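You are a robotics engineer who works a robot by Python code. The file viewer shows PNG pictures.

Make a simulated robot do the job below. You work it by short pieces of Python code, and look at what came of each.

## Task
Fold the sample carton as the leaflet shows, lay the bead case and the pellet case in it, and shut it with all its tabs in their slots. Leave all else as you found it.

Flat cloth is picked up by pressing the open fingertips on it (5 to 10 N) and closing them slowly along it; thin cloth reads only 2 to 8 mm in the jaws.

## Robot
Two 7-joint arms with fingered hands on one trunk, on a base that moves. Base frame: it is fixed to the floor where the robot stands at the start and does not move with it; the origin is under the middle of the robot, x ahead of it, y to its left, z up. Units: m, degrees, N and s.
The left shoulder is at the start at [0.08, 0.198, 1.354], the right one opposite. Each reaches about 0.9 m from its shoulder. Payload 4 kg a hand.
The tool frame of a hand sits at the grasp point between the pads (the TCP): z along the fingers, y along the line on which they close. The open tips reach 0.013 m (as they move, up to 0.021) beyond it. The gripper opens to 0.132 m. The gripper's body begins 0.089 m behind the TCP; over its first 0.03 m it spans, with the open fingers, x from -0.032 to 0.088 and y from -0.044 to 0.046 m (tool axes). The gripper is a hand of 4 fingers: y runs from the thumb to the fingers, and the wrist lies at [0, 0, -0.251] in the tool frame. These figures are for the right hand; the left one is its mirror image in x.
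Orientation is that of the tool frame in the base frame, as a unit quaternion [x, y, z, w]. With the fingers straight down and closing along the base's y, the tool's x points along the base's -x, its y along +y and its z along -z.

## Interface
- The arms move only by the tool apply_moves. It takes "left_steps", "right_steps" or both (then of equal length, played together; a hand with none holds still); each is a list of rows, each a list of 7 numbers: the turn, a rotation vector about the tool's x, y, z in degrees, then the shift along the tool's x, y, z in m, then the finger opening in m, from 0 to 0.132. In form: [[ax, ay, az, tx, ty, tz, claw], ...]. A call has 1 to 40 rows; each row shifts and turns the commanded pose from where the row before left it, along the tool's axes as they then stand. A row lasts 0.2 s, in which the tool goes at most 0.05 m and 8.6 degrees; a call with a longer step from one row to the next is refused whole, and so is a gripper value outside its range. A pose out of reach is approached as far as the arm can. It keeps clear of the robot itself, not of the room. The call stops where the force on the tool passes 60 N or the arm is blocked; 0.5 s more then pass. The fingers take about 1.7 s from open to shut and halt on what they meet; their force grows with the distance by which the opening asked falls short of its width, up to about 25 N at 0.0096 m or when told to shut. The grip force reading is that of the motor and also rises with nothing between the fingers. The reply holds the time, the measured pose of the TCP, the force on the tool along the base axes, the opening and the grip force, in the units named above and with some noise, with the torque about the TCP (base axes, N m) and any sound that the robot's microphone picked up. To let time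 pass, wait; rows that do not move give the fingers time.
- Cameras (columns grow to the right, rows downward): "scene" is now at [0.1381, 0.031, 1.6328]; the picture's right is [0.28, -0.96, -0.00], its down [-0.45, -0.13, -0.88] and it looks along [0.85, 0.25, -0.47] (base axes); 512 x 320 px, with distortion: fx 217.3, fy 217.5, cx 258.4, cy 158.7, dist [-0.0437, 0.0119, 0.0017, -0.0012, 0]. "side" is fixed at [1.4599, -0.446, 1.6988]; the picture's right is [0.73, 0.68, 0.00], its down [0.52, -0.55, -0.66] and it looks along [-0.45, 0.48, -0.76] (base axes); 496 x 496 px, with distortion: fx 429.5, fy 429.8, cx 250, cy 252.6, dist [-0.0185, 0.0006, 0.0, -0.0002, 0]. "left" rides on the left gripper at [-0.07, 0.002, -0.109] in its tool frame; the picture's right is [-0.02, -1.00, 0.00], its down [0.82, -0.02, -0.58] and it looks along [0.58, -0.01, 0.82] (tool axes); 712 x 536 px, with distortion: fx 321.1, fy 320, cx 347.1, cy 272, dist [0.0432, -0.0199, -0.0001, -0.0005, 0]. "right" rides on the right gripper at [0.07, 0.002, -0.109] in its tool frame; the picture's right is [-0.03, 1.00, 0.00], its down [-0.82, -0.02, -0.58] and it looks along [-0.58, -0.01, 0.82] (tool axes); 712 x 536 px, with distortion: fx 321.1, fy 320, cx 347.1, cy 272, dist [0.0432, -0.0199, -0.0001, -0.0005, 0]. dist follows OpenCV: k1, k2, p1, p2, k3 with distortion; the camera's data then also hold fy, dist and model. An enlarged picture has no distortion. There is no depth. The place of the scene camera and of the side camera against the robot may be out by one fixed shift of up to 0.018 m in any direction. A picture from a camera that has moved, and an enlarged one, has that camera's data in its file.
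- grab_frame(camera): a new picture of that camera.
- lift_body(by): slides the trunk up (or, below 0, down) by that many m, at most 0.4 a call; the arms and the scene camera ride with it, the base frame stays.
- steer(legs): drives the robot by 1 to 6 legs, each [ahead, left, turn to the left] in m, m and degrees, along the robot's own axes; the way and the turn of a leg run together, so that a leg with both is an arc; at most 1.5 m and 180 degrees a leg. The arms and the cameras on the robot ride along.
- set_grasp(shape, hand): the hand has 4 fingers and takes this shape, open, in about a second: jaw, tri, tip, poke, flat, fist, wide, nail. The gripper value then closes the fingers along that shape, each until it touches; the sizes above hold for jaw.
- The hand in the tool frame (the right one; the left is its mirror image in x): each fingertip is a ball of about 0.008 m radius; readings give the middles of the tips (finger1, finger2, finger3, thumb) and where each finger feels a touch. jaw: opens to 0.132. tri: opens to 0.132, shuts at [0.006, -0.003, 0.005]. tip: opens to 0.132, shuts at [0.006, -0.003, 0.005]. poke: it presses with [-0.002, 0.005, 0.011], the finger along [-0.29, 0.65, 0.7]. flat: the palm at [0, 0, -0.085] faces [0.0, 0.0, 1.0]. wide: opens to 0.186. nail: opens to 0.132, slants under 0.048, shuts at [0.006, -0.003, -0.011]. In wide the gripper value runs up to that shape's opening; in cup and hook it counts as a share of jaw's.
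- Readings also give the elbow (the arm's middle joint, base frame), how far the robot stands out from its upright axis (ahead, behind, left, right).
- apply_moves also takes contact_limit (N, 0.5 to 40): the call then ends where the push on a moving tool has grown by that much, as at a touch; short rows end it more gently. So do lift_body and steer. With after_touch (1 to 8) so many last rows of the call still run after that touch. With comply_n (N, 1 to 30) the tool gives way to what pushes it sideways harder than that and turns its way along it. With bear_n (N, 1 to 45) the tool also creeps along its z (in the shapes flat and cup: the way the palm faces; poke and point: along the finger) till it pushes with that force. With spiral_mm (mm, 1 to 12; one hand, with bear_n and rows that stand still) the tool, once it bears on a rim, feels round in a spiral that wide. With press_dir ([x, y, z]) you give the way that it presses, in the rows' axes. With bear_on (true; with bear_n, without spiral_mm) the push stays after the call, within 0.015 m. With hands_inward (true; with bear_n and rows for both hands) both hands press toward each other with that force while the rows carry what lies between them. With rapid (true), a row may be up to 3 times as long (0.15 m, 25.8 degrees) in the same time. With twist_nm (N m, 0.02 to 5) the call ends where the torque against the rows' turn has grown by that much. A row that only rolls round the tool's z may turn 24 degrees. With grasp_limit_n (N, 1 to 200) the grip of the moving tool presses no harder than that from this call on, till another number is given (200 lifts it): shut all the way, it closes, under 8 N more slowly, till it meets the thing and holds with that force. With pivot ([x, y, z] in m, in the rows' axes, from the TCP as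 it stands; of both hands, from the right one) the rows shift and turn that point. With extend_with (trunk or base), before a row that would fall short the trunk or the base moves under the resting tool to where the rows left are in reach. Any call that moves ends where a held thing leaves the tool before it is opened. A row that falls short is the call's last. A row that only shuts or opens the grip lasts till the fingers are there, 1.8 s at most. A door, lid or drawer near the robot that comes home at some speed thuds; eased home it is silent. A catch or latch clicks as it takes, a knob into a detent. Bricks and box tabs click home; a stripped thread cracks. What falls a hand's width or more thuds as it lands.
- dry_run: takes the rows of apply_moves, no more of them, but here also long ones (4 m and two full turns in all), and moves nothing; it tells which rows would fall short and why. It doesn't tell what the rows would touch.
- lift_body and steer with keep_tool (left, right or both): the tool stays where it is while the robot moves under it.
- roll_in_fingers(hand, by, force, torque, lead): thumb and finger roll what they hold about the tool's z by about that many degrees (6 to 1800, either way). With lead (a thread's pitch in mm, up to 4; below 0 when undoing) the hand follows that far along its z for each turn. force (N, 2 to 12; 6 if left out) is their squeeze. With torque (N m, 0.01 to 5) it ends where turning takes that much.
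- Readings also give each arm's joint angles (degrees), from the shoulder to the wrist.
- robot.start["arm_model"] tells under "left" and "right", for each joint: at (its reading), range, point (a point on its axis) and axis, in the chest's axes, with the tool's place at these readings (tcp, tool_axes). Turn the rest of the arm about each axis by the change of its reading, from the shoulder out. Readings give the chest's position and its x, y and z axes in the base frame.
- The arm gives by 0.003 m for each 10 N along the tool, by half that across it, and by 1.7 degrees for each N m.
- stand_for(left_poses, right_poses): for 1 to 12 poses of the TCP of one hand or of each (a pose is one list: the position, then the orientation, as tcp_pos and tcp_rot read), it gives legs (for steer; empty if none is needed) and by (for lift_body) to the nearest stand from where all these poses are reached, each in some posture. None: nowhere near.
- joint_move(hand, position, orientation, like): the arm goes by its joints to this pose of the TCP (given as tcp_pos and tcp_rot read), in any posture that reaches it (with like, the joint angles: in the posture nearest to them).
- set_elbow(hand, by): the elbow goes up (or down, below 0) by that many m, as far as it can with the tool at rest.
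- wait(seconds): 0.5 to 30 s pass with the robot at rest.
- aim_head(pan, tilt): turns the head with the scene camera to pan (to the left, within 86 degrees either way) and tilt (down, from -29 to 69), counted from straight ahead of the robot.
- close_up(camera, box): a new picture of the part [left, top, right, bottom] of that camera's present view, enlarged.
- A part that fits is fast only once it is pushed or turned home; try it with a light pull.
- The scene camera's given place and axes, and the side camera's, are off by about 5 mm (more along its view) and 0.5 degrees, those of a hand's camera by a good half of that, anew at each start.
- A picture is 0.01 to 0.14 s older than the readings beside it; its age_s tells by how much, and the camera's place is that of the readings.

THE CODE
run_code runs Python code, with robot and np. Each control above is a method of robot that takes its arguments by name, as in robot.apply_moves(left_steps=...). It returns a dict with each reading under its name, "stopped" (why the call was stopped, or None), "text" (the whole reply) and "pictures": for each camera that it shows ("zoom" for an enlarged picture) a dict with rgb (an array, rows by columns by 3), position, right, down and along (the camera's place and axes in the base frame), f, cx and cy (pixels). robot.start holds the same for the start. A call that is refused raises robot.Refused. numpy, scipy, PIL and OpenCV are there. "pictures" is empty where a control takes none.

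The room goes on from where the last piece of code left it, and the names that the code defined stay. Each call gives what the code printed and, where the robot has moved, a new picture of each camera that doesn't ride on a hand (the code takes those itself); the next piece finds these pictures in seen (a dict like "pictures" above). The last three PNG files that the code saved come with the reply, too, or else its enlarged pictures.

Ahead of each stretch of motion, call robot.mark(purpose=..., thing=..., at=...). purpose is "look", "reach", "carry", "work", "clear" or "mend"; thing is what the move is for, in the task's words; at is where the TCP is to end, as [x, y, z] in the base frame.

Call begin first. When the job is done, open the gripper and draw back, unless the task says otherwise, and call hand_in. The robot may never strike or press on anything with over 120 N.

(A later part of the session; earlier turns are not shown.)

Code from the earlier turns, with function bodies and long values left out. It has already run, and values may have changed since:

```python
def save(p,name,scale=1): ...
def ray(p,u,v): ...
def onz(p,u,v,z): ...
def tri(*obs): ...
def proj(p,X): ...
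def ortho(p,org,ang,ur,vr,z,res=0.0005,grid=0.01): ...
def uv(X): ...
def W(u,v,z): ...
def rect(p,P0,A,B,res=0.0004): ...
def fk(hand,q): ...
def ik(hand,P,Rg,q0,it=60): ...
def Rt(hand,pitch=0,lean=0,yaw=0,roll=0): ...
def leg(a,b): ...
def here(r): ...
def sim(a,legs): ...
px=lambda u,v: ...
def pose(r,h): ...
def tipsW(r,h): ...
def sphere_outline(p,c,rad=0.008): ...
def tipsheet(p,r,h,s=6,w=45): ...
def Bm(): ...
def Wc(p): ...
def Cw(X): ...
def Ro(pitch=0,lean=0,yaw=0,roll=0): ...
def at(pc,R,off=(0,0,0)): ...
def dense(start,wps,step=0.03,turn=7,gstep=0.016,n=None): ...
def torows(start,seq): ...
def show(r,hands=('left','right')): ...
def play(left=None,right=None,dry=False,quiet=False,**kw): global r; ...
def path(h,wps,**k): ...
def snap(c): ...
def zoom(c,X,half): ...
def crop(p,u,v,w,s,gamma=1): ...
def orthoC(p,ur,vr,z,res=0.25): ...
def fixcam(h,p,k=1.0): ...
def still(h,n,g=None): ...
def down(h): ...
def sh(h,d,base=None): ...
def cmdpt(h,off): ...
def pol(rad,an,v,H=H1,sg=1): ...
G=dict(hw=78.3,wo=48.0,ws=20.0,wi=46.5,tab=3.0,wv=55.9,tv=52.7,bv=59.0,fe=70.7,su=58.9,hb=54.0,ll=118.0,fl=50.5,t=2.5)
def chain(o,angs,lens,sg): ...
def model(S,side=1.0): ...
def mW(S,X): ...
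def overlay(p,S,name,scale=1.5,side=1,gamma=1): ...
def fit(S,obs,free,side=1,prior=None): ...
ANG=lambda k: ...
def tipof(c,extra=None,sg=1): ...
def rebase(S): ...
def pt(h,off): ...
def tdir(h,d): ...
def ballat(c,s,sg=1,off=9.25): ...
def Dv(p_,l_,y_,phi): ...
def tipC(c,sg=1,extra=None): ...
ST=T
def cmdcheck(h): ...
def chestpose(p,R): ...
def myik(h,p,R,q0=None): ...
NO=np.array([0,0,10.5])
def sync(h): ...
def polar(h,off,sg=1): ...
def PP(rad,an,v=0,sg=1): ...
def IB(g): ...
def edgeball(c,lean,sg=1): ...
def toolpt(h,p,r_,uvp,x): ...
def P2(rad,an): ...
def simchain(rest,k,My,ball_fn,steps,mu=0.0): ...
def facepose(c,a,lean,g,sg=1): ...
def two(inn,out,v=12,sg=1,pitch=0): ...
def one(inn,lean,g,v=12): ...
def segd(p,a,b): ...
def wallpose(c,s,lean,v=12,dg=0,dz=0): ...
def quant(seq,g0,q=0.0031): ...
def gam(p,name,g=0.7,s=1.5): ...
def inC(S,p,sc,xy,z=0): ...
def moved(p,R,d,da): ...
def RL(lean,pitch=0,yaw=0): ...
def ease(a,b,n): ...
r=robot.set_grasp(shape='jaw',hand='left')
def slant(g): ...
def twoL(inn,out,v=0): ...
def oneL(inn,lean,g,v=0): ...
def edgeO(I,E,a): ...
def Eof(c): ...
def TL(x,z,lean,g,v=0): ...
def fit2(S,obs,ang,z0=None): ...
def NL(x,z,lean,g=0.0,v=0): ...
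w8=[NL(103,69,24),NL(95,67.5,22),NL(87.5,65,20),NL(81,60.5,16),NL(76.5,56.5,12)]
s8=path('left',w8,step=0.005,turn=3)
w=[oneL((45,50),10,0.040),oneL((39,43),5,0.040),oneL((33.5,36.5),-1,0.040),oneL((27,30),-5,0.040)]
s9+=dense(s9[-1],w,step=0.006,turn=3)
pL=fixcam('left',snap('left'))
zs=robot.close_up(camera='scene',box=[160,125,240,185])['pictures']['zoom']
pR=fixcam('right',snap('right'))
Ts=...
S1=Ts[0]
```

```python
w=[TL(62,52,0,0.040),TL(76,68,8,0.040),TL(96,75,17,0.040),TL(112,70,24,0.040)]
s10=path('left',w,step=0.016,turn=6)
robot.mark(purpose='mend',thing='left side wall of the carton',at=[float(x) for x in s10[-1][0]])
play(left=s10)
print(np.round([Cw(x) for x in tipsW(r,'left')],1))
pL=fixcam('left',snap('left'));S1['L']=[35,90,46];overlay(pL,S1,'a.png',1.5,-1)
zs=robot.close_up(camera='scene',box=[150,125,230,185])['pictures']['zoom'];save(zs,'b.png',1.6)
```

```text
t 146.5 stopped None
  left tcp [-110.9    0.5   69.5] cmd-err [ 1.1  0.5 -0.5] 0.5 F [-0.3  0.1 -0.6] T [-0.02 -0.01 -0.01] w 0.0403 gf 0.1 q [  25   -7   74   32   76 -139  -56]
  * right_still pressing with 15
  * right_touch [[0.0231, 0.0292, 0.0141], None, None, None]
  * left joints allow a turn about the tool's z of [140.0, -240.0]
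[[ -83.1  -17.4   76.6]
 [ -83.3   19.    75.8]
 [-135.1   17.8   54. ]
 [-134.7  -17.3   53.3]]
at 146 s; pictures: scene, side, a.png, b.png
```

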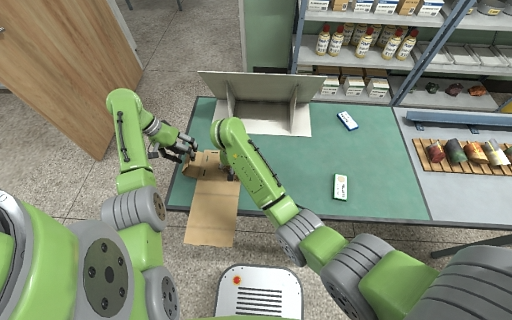

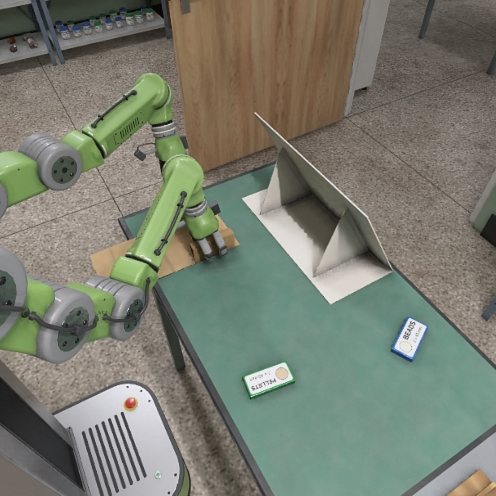

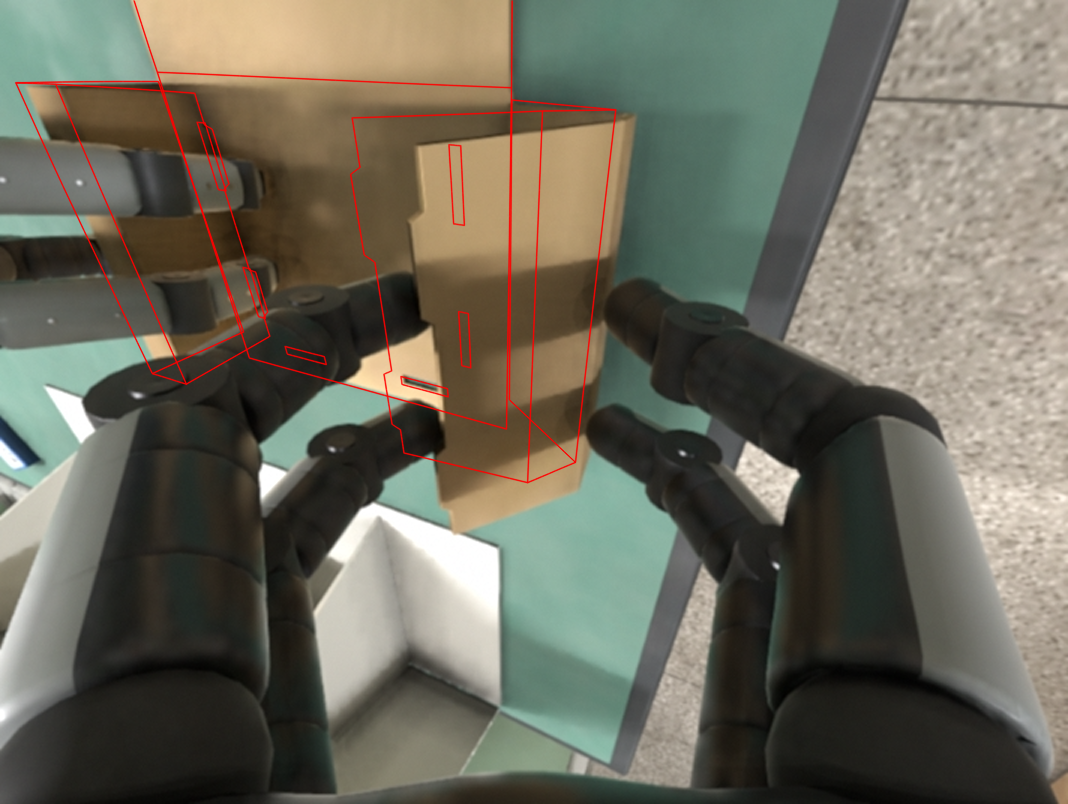

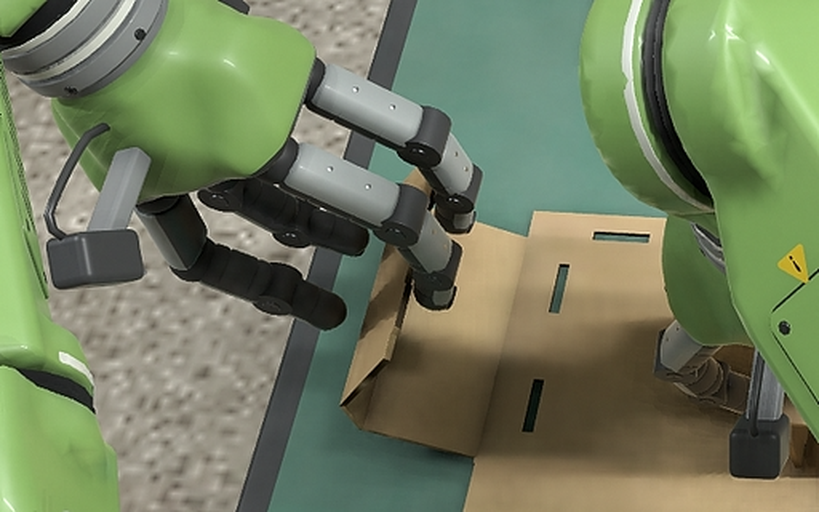

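```python
ST['L']=[28,58,45]
Ts=fit2(ST,[(pL,1.5,{'L4b-':(421,146),'L3b-':(616,119),'L2b-':(635,116),'L3f-':(579,488),'L4f-':(457,533),'Ltob-':(412,222),'L1b+':(511,100)},[-0.3,0.8,0,0],np.array([1.5,1.5,1,.3])),(zs,1.6,{'Fl+':(533,211),'L1f+':(528,238),'L1b+':(475,455),'L3b-':(341,404),'L2b-':(363,431),'L4b-':(383,358),'Lsi2b+':(545,379),'Lso1b+':(522,432)},[7,11.6,12,0.2],np.array([3,3,2,.5]))],ANG('L'))
S1=Ts[0];overlay(pL,S1,'a.png',1.5,-1);print(np.round(chain((G['hw'],1.25),S1['L'],[48,20,49.5],1)[0],1))
```

```text
{'R': [90, 90, 90], 'L': [26.8, 60.7, 37.6], 'B': [0, 0, 0], 'pose': [-0.2, 2.4, -1.6, 0.4]} [[7.1, 11.5, 11.9, 0.3]] res [-0.1 -0.5  2.1  0.4  0.1 -1.1 -1.8 -0.  -1.3  1.2  0.7 -1.8 -1.4  3.3  0.1  1.  -1.6  1.3  0.2  0.1  0.  -0.   0.9  1.2  1.2  1.  -1.6 -0.9  0.3 -1.5 -0.9
  0.7 -0.1 -0.4  0.  -0.  -0.1  0.3 -0.   0.  -0.1]
[[ 78.3   1.2]
 [121.2  22.9]
 [122.   42.8]
 [ 93.6  83.3]]
at 146 s; pictures: a.png
```

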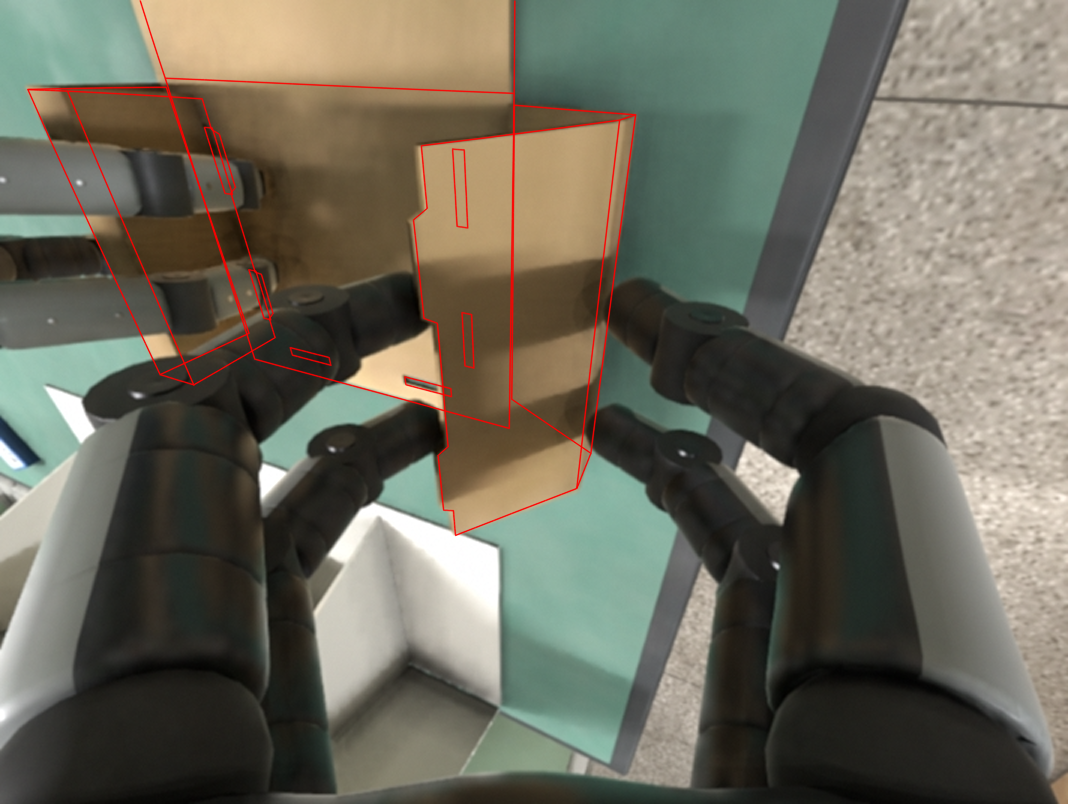

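```python
g=0.040
w=[oneL((83,88),24,g),oneL((88,97),24,g),oneL((100,99),24,g),oneL((113,90),25,g),oneL((116,76),26,g)]
sA=path('left',w,step=0.012)
w=[oneL((112,72),27,g),oneL((100,67.5),29,g),oneL((90,58),31,g),oneL((84,48),33,g)]
sB=dense(sA[-1],w,step=0.009)
robot.mark(purpose='work',thing='left side wall of the carton',at=[float(x) for x in sB[-1][0]])
play(left=sA+sB)
print(np.round([Cw(x) for x in tipsW(r,'left')],1))
pL=fixcam('left',snap('left'));S1['L']=[27,95,64];S1['pose']=[-0.2,1.5,-0.5,0.2];overlay(pL,S1,'a.png',1.5,-1)
zs=robot.close_up(camera='scene',box=[150,125,230,185])['pictures']['zoom'];save(zs,'b.png',1.6)
```

```text
t 149.3 stopped None
  left tcp [-109.3   -1.3   36. ] cmd-err [ 0.9 -1.3 -0.9] 0.6 F [-0.5 -0.6  1. ] T [ 0.02 -0.03  0.02] w 0.04 gf 0.1 q [  29   -1   65   27   80 -136  -63]
  * left_touch [None, [0.023, 0.0271, 0.014], None, None]
  * right_still pressing with 15
  * right_touch [[0.0225, 0.0285, 0.0138], None, None, None]
  * left joints allow a turn about the tool's z of [140.0, -240.0]
[[ -82.9  -19.1   47.4]
 [ -81.6   17.1   46.1]
 [-130.8   15.9   16.8]
 [-130.2  -19.2   16.3]]
at 149 s; pictures: scene, side, a.png, b.png
```

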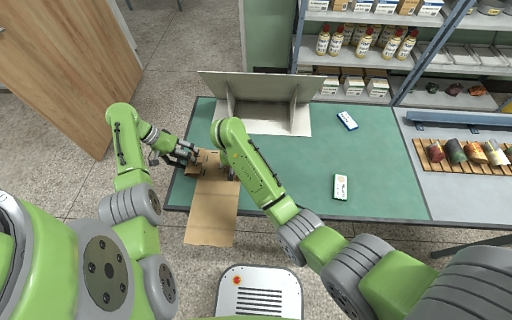

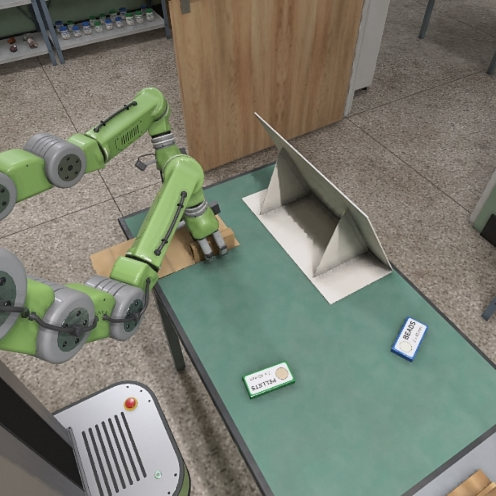

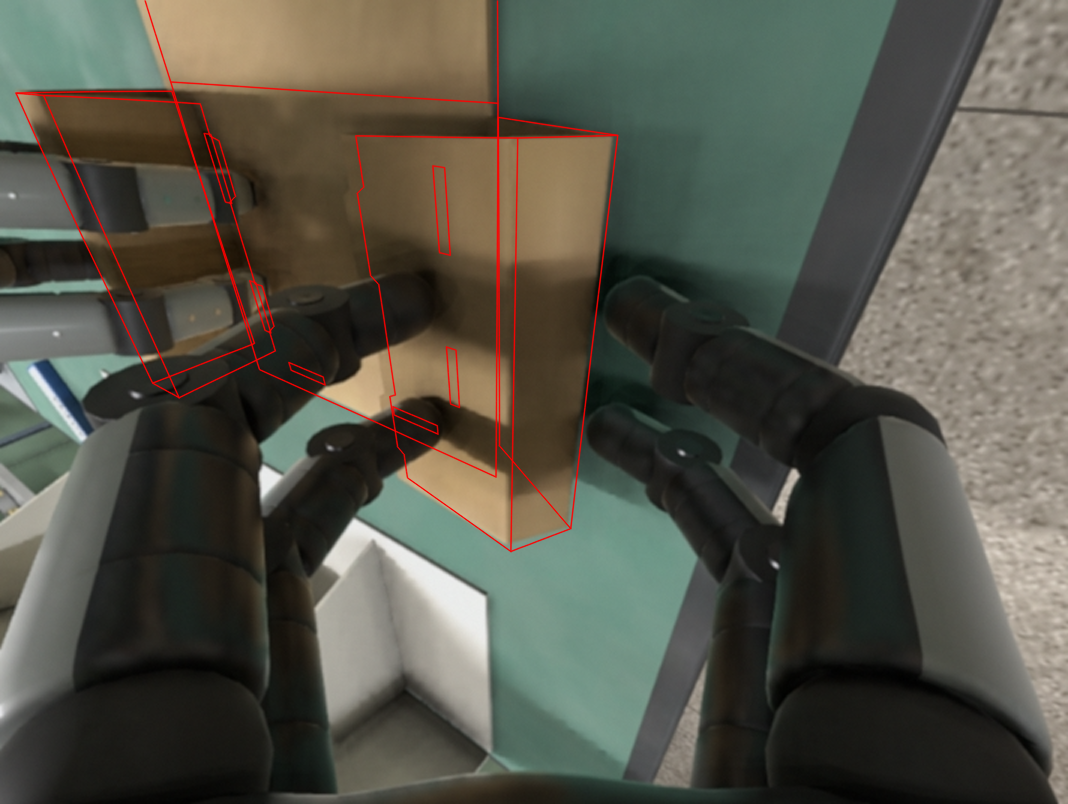

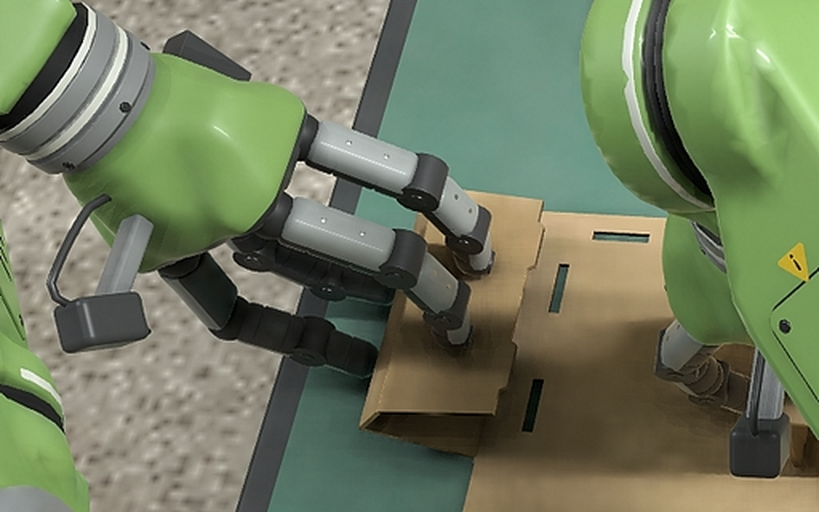

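```python
w=[oneL((79,50),32,g),oneL((74,54),29,g),oneL((62,56.5),22,g),oneL((48,51),12,g)]
sB=path('left',w,step=0.007,turn=4)
robot.mark(purpose='work',thing='left side wall of the carton',at=[float(x) for x in sB[-1][0]])
play(left=sB)
print(np.round([Cw(x) for x in tipsW(r,'left')],1))
pL=fixcam('left',snap('left'));S1['L']=[70,82,55];overlay(pL,S1,'a.png',1.5,-1)
zs=robot.close_up(camera='scene',box=[150,125,230,185])['pictures']['zoom'];save(zs,'b.png',1.6)
```

```text
t 151.3 stopped None
  left tcp [-76.5  -0.6  51.5] cmd-err [-0.1 -0.6  1.4] 1.0 F [-3.5  0.1  0.9] T [-0.03  0.02 -0.03] w 0.0395 gf 0.2 q [  14  -14   73   44   60 -133  -53]
  * left_touch [None, [0.0204, 0.0263, 0.0135], [0.0181, -0.0212, 0.004], [-0.0187, -0.0209, 0.0039]]
  * right_still pressing with 15
  * right_touch [[0.0235, 0.0283, 0.014], None, None, None]
  * left joints allow a turn about the tool's z of [140.0, -230.0]
[[ -47.8  -18.4   52.5]
 [ -48.    17.5   51.9]
 [-103.6   16.5   41.5]
 [-103.2  -18.6   40.9]]
at 151 s; pictures: scene, side, a.png, b.png
```

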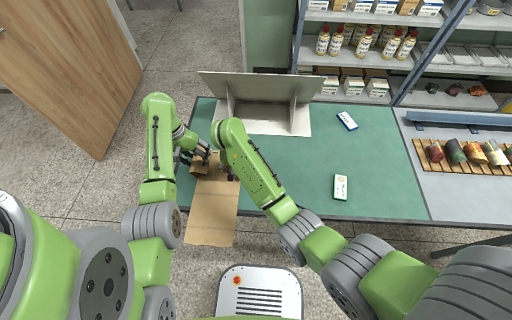

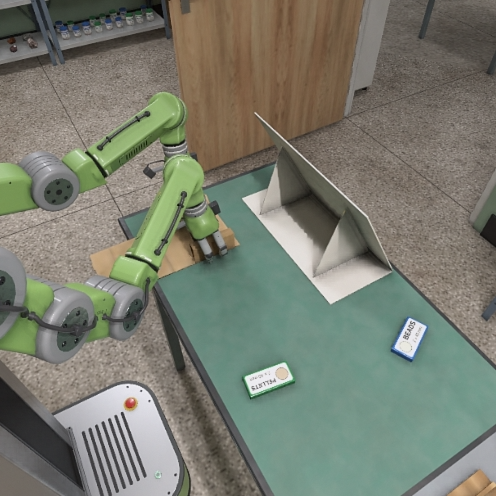

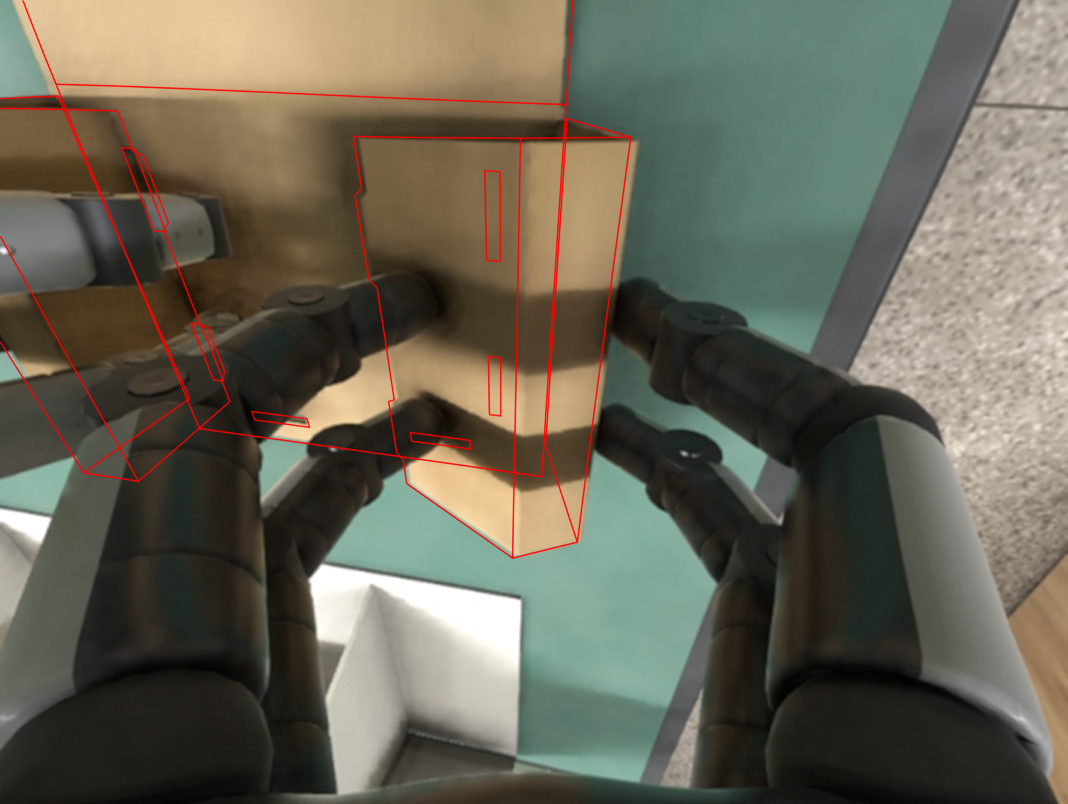

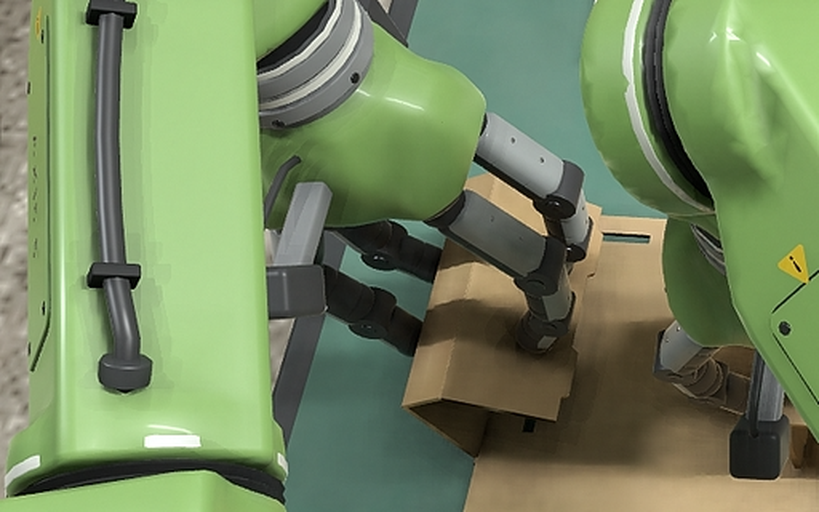

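```python
w=[oneL((35,41),1,g),oneL((25.5,30.5),-7,g)]
sB=path('left',w,step=0.006,turn=4)
robot.mark(purpose='work',thing='left side wall of the carton',at=[float(x) for x in sB[-1][0]])
play(left=sB)
print(np.round([Cw(x) for x in tipsW(r,'left')],1))
pL=fixcam('left',snap('left'));S1['L']=[97,81,54];overlay(pL,S1,'a.png',1.5,-1)
pR=fixcam('right',snap('right'));save(pR,'b.png',1.2)
```

```text
t 153.5 stopped None
  left tcp [-53.5  -0.4  40. ] cmd-err [-0.8 -0.4  1.1] 0.7 F [-3.2 -1.3  2.9] T [-0.01  0.04 -0.02] w 0.0409 gf 0.0 q [   0   -4   40   76   53 -149  -32]
  * left_touch [[-0.0179, 0.0229, 0.0113], None, [0.0183, -0.0218, 0.0051], [-0.0188, -0.0214, 0.0047]]
  * right_still pressing with 15
  * right_touch [[0.0223, 0.0297, 0.0134], None, None, None]
  * left joints allow a turn about the tool's z of [0.0, -20.0]
[[-26.  -18.2  31.7]
 [-26.4  17.7  31.2]
 [-82.9  17.8  38.3]
 [-82.2 -18.3  38.5]]
at 153 s; pictures: scene, side, a.png, b.png
```

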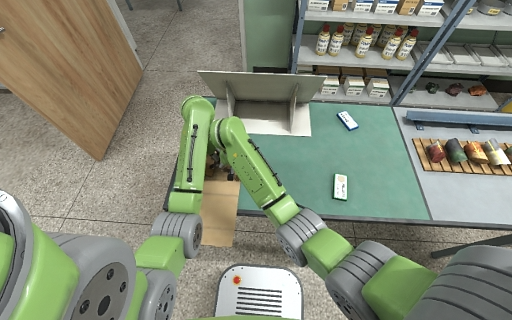

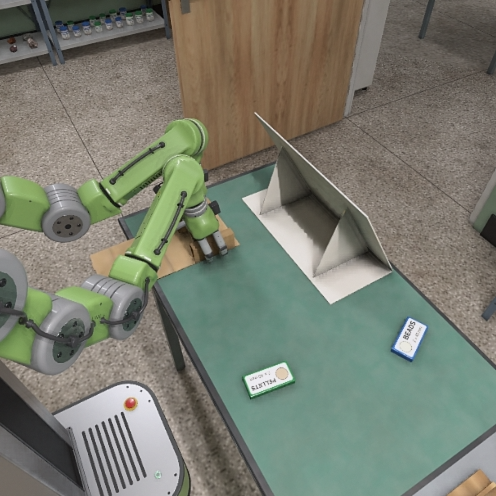

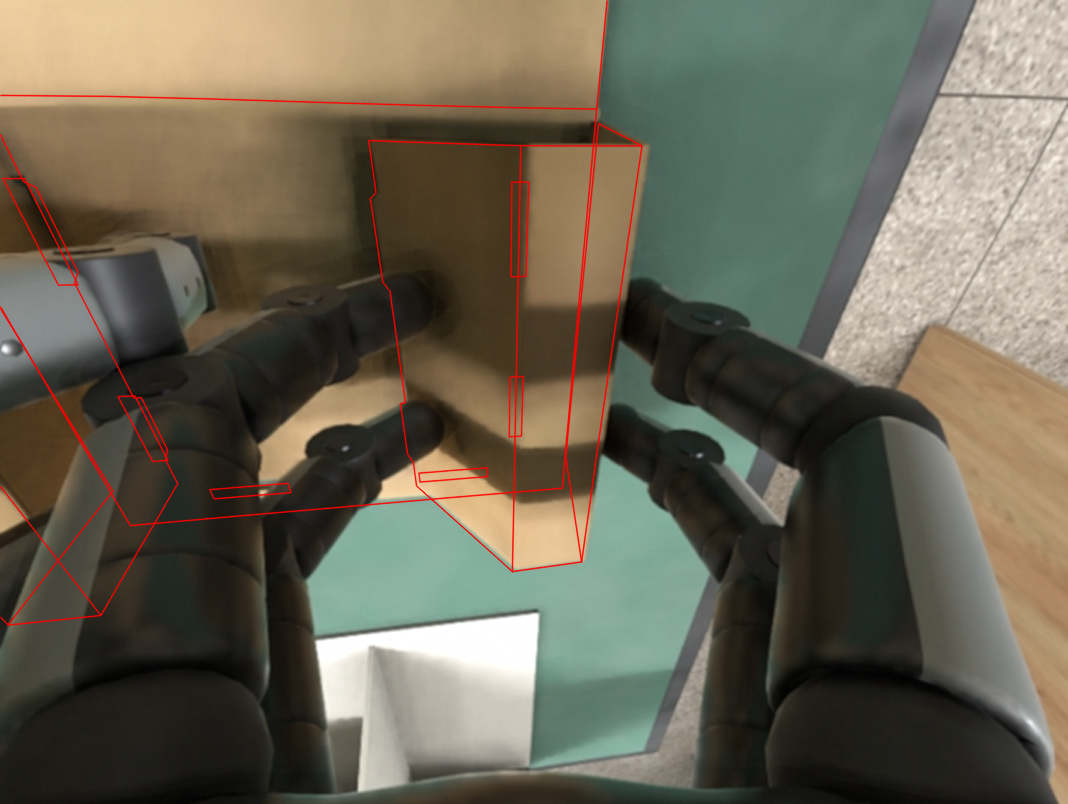

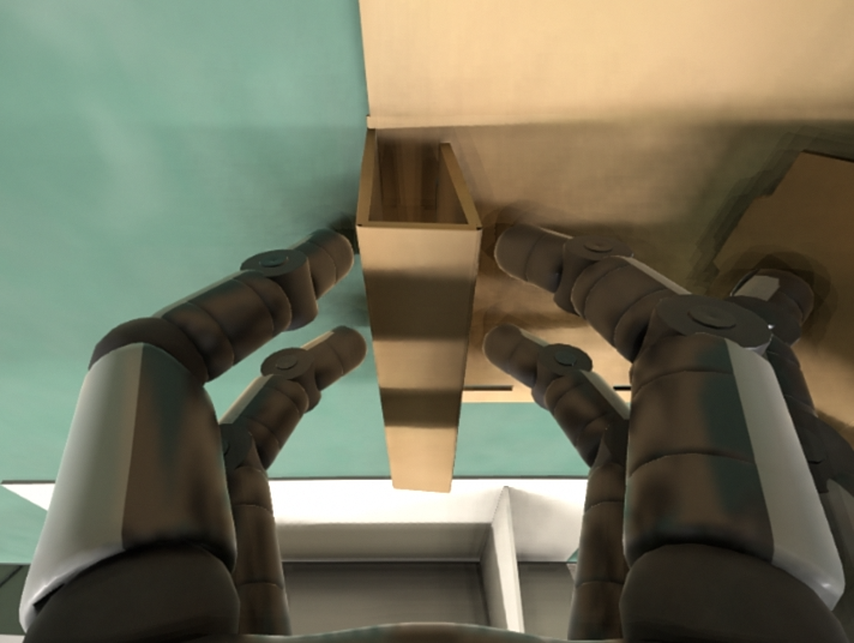

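```python
w=[oneL((30,26),-5,g),oneL((35,23),-3,g),oneL((41,21),-1,g),oneL((46,19.5),0,g)]
sB=path('left',w,step=0.004,turn=3)
robot.mark(purpose='work',thing='tabs of the left side wall',at=[float(x) for x in sB[-1][0]])
play(left=sB)
print(np.round([Cw(x) for x in tipsW(r,'left')],1))
pL=fixcam('left',snap('left'));S1['L']=[85,90,82];overlay(pL,S1,'a.png',1.5,-1)
pR=fixcam('right',snap('right'));save(pR,'b.png',1.5)
```

```text
t 155.4 stopped None
  left tcp [-73.2   0.5  26.5] cmd-err [0.8 0.5 2. ] 0.2 F [ 2.6 -1.2  6.4] T [-0.03 -0.2  -0.03] w 0.0412 gf 0.1 q [   8   -2   38   76   58 -145  -40]
  * left_touch [[-0.018, 0.0241, 0.0081], [0.0184, 0.0234, 0.0086], None, None]
  * right_still pressing with 15
  * right_touch [[0.0235, 0.0292, 0.0141], None, None, None]
  * left joints allow a turn about the tool's z of [140.0, -230.0]
[[ -44.4  -18.    21.7]
 [ -44.    18.6   21.1]
 [-100.2   18.3   21.4]
 [-101.5  -17.3   21.2]]
at 155 s; pictures: scene, side, a.png, b.png
```

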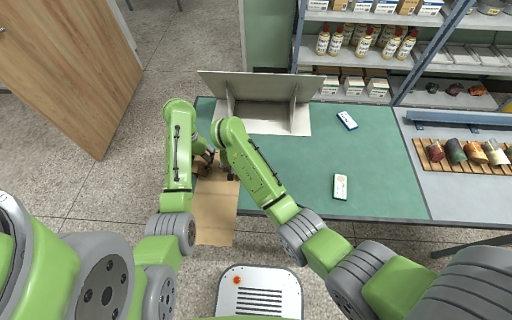

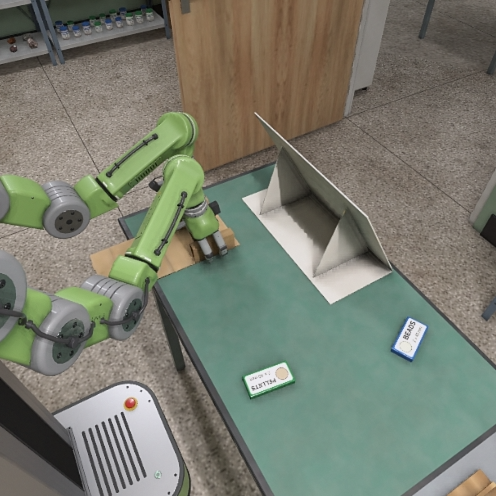

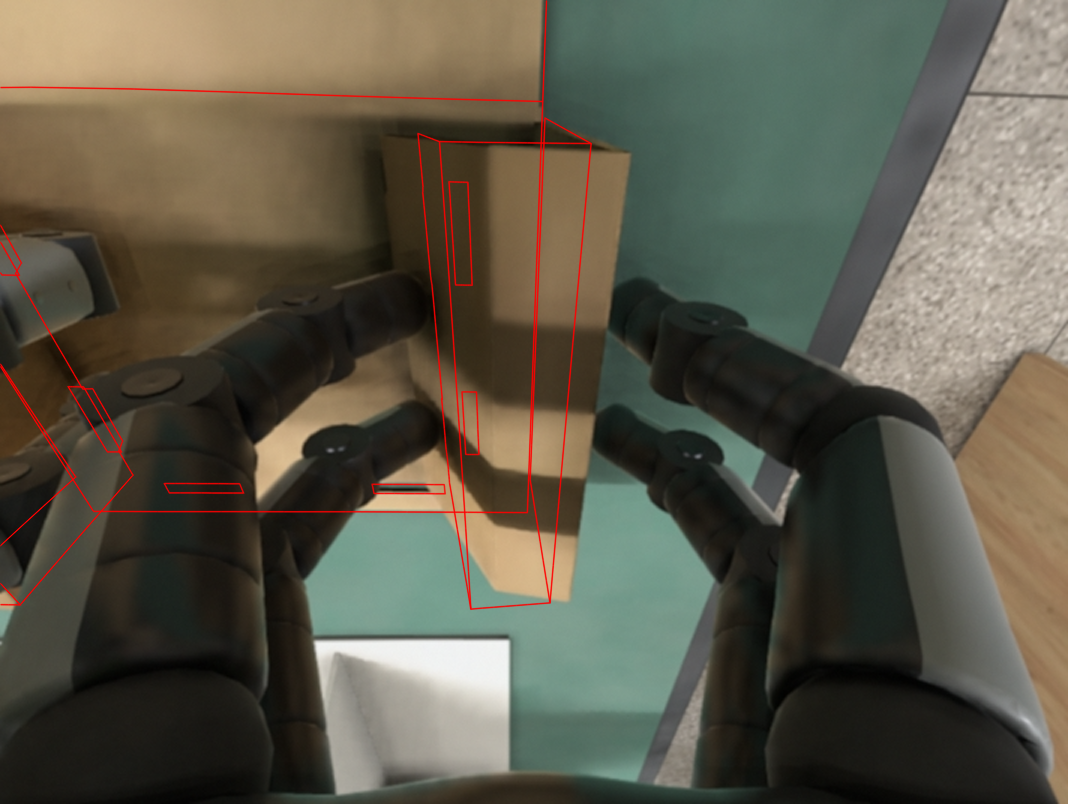

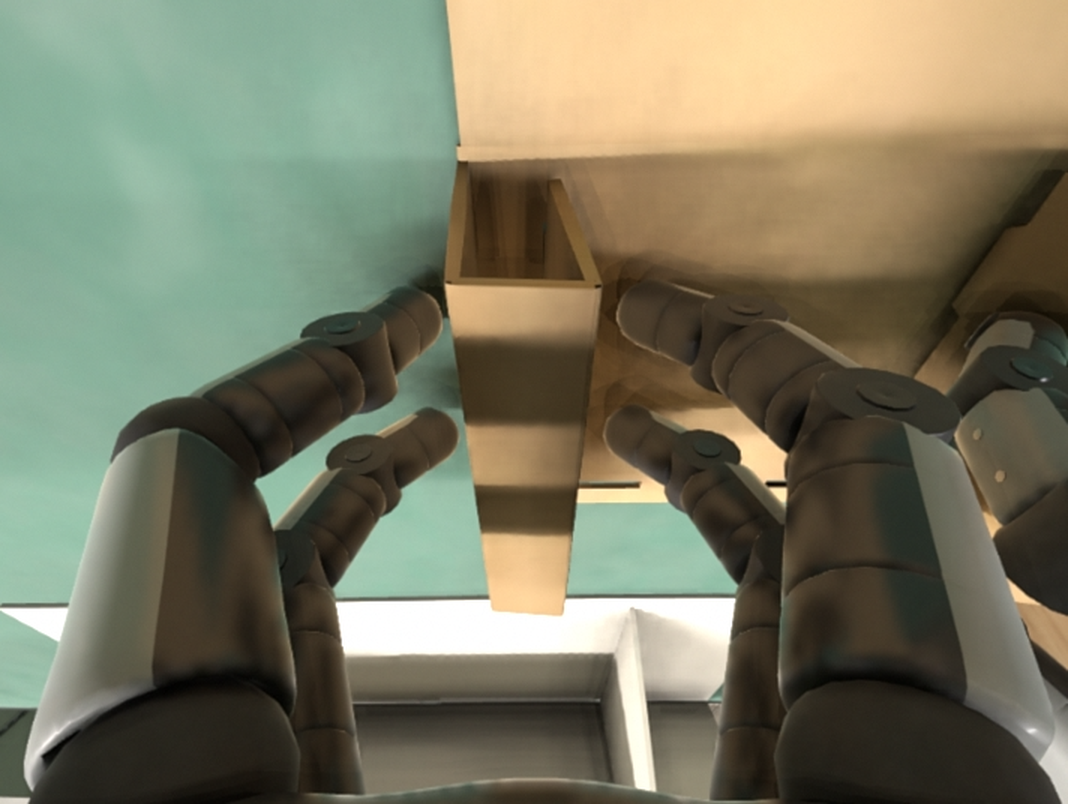

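```python
ST['L']=[78,108,60]
Ts=fit2(ST,[(pL,1.5,{'L4b-':(386,137),'L3b-':(489,146),'L2b-':(630,153),'L3f-':(495,590),'L2f-':(569,601),'Ltob-':(385,190),'B1l+':(540,105)},[-0.3,1.5,0,0],np.array([1.5,1.5,1,.3]))],ANG('L'))
S1=Ts[0];overlay(pL,S1,'a.png',1.5,-1);print(np.round(chain((G['hw'],1.25),S1['L'],[48,20,49.5],1)[0],1))
```

```text
{'R': [90, 90, 90], 'L': [76.7, 114.7, 46.4], 'B': [0, 0, 0], 'pose': [0.6, 2.1, -0.5, -0.1]} [] res [-1.2 -0.6 -0.3 -1.   0.6 -1.1 -1.  -0.7  0.1  0.4  1.5  3.   0.1  1.3  0.6  0.4 -0.5 -0.4 -0.   0.1 -0.1]
[[78.3  1.2]
 [89.3 48. ]
 [69.7 44. ]
 [43.4  2.1]]
at 155 s; pictures: a.png
```

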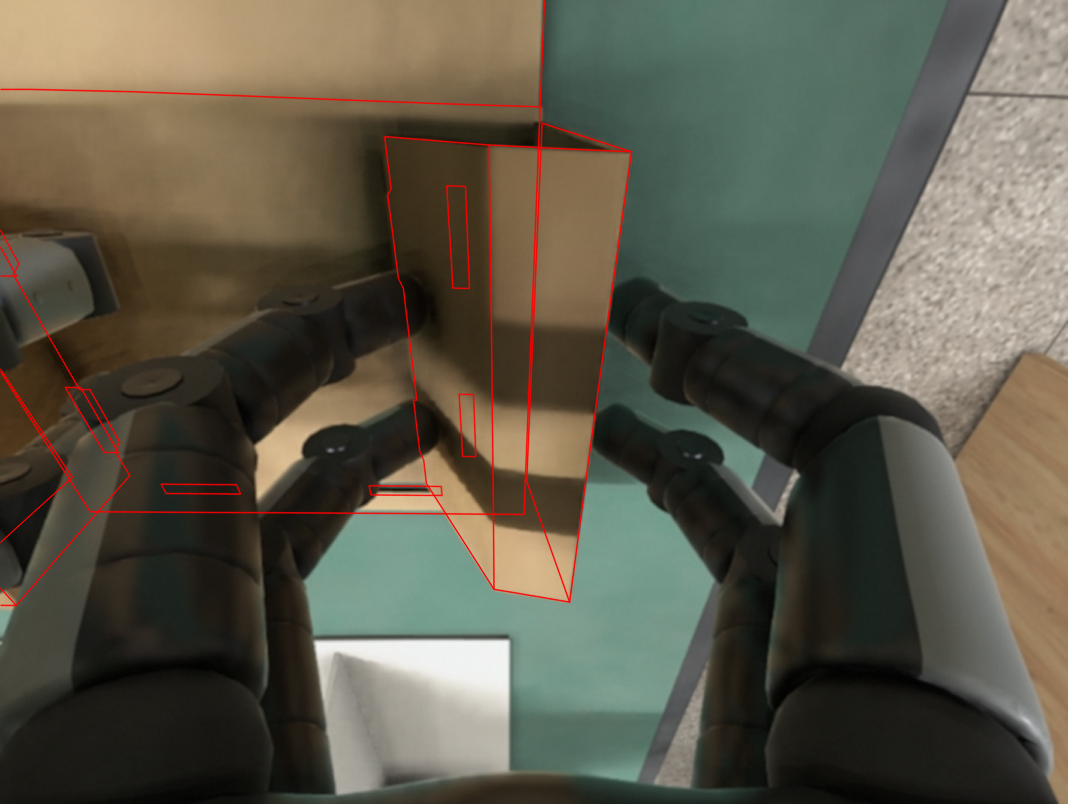

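```python
sB=[TL(73,25.5,0,0.040),TL(72,26.5,-0.5,0.0368),TL(71,27,-1,0.0368),TL(70,27.5,-1.5,0.0336),TL(69,27.5,-2,0.0336),TL(68,27.5,-2,0.0336),TL(68,27.5,-2,0.0336)]
play(left=sB,grasp_limit_n=5)
print(np.round([Cw(x) for x in tipsW(r,'left')],1),r['left_fingertips'])
pL=fixcam('left',snap('left'));S1['L']=[87,95,75];overlay(pL,S1,'a.png',1.5,-1)
pR=fixcam('right',snap('right'));save(pR,'b.png',1.5)
```

```text
t 157.3 stopped None
  left tcp [-68.   -0.   26.5] cmd-err [-0. -0. -1.] 0.9 F [0.9 0.4 1.1] T [-0.04 -0.01  0.  ] w 0.0336 gf 0.1 q [   6   -3   38   76   56 -146  -38]
  * left_touch [[-0.0177, 0.0185, 0.0092], None, None, None]
  * right_still pressing with 15
  * right_touch [[0.023, 0.0292, 0.0141], None, None, None]
  * left joints allow a turn about the tool's z of [140.0, -230.0]
[[-42.8 -18.9  20. ]
 [-43.2  17.9  20.2]
 [-92.3  17.6  22.2]
 [-92.8 -17.7  22.4]] [[-0.0188, 0.0254, 0.0058], [0.018, 0.0251, 0.005], [0.0177, -0.0241, 0.005], [-0.0176, -0.0246, 0.0054]]
at 157 s; pictures: scene, side, a.png, b.png
```

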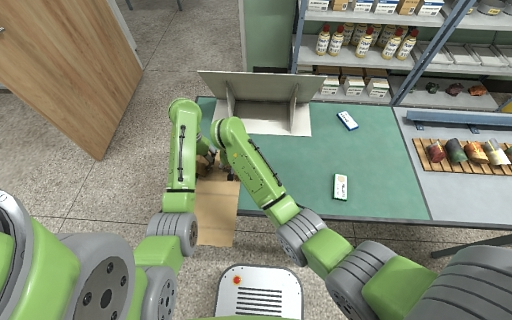

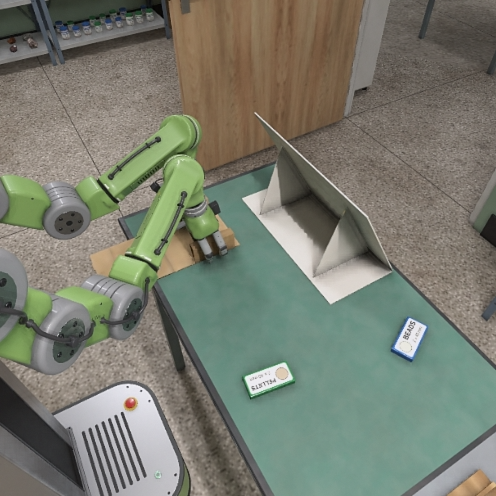

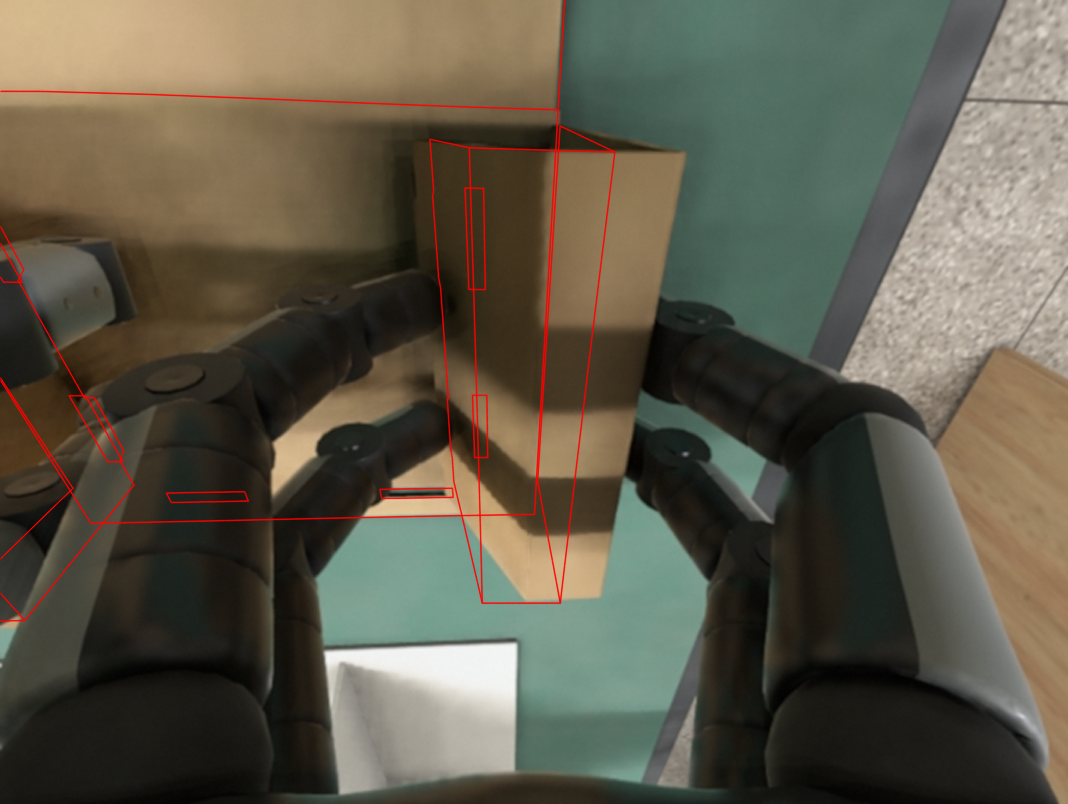

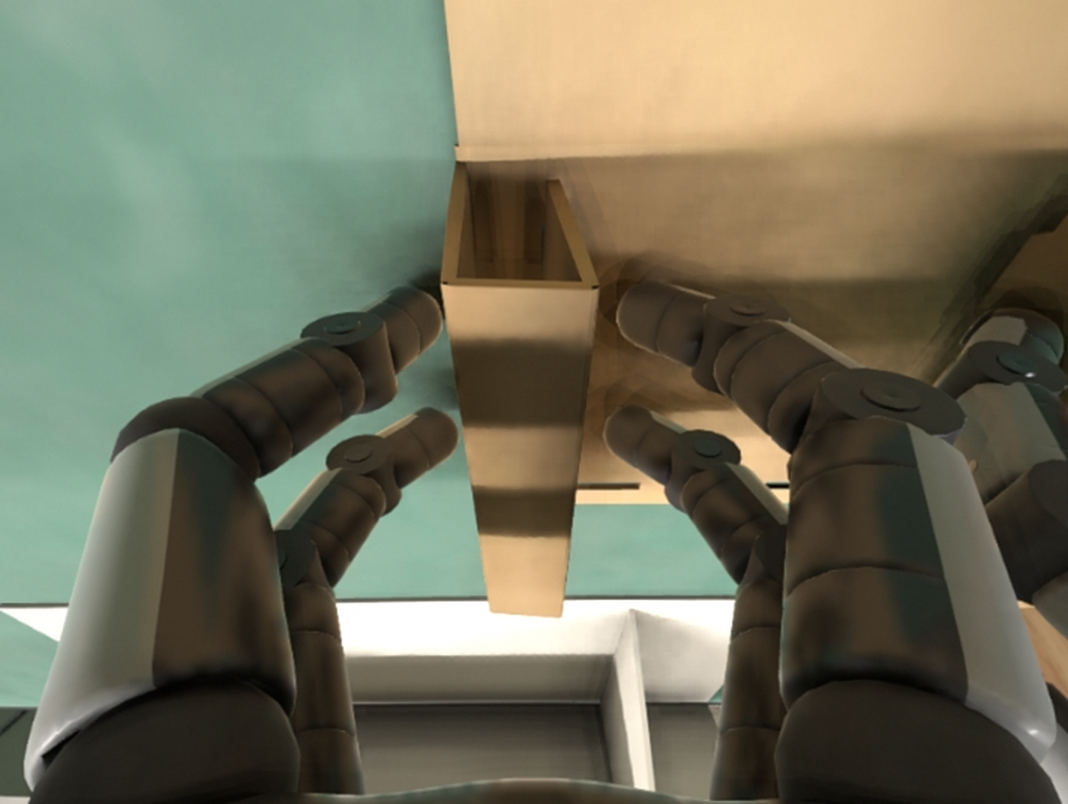

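```python
sB=[TL(67.3,27.5,-2,0.0304),TL(66.6,27.5,-2.5,0.0304),TL(66,27.3,-3,0.0272),TL(65.5,27,-3,0.0272),TL(65.5,27,-3,0.0272),TL(65.5,27,-3,0.0272)]
play(left=sB,grasp_limit_n=5)
print(np.round([Cw(x) for x in tipsW(r,'left')],1),r['left_fingertips'])
pL=fixcam('left',snap('left'));S1['L']=[87,95,78];overlay(pL,S1,'a.png',1.5,-1)
pR=fixcam('right',snap('right'));save(pR,'b.png',1.5)
```

```text
t 158.8 stopped None
  left tcp [-68.3  -1.5  26.1] cmd-err [-2.8 -1.5 -0.9] 0.7 F [-6.2  1.3  0.1] T [-0.    0.01 -0.02] w 0.0297 gf 5.6 q [   5   -3   38   77   54 -145  -38]
  * left_mean force [-5.13, 2.49, 0.29]
  * left_touch [[-0.0178, 0.0112, 0.0067], [0.0183, 0.0124, 0.0069], [0.0186, -0.0162, 0.0024], [-0.018, -0.0159, 0.0028]]
  * right_mean force [0.84, -1.03, 14.71]
  * right_still pressing with 15
  * right_touch [[0.0231, 0.0276, 0.0145], None, None, None]
  * left joints allow a turn about the tool's z of [140.0, -220.0]
[[-50.3 -19.5  21.7]
 [-50.   16.4  20.5]
 [-91.2  16.3  21.8]
 [-90.1 -19.3  22.4]] [[-0.0181, 0.0181, 0.0035], [0.0178, 0.0187, 0.0044], [0.0179, -0.0225, 0.0055], [-0.0177, -0.0216, 0.0051]]
at 159 s; pictures: scene, side, a.png, b.png
```

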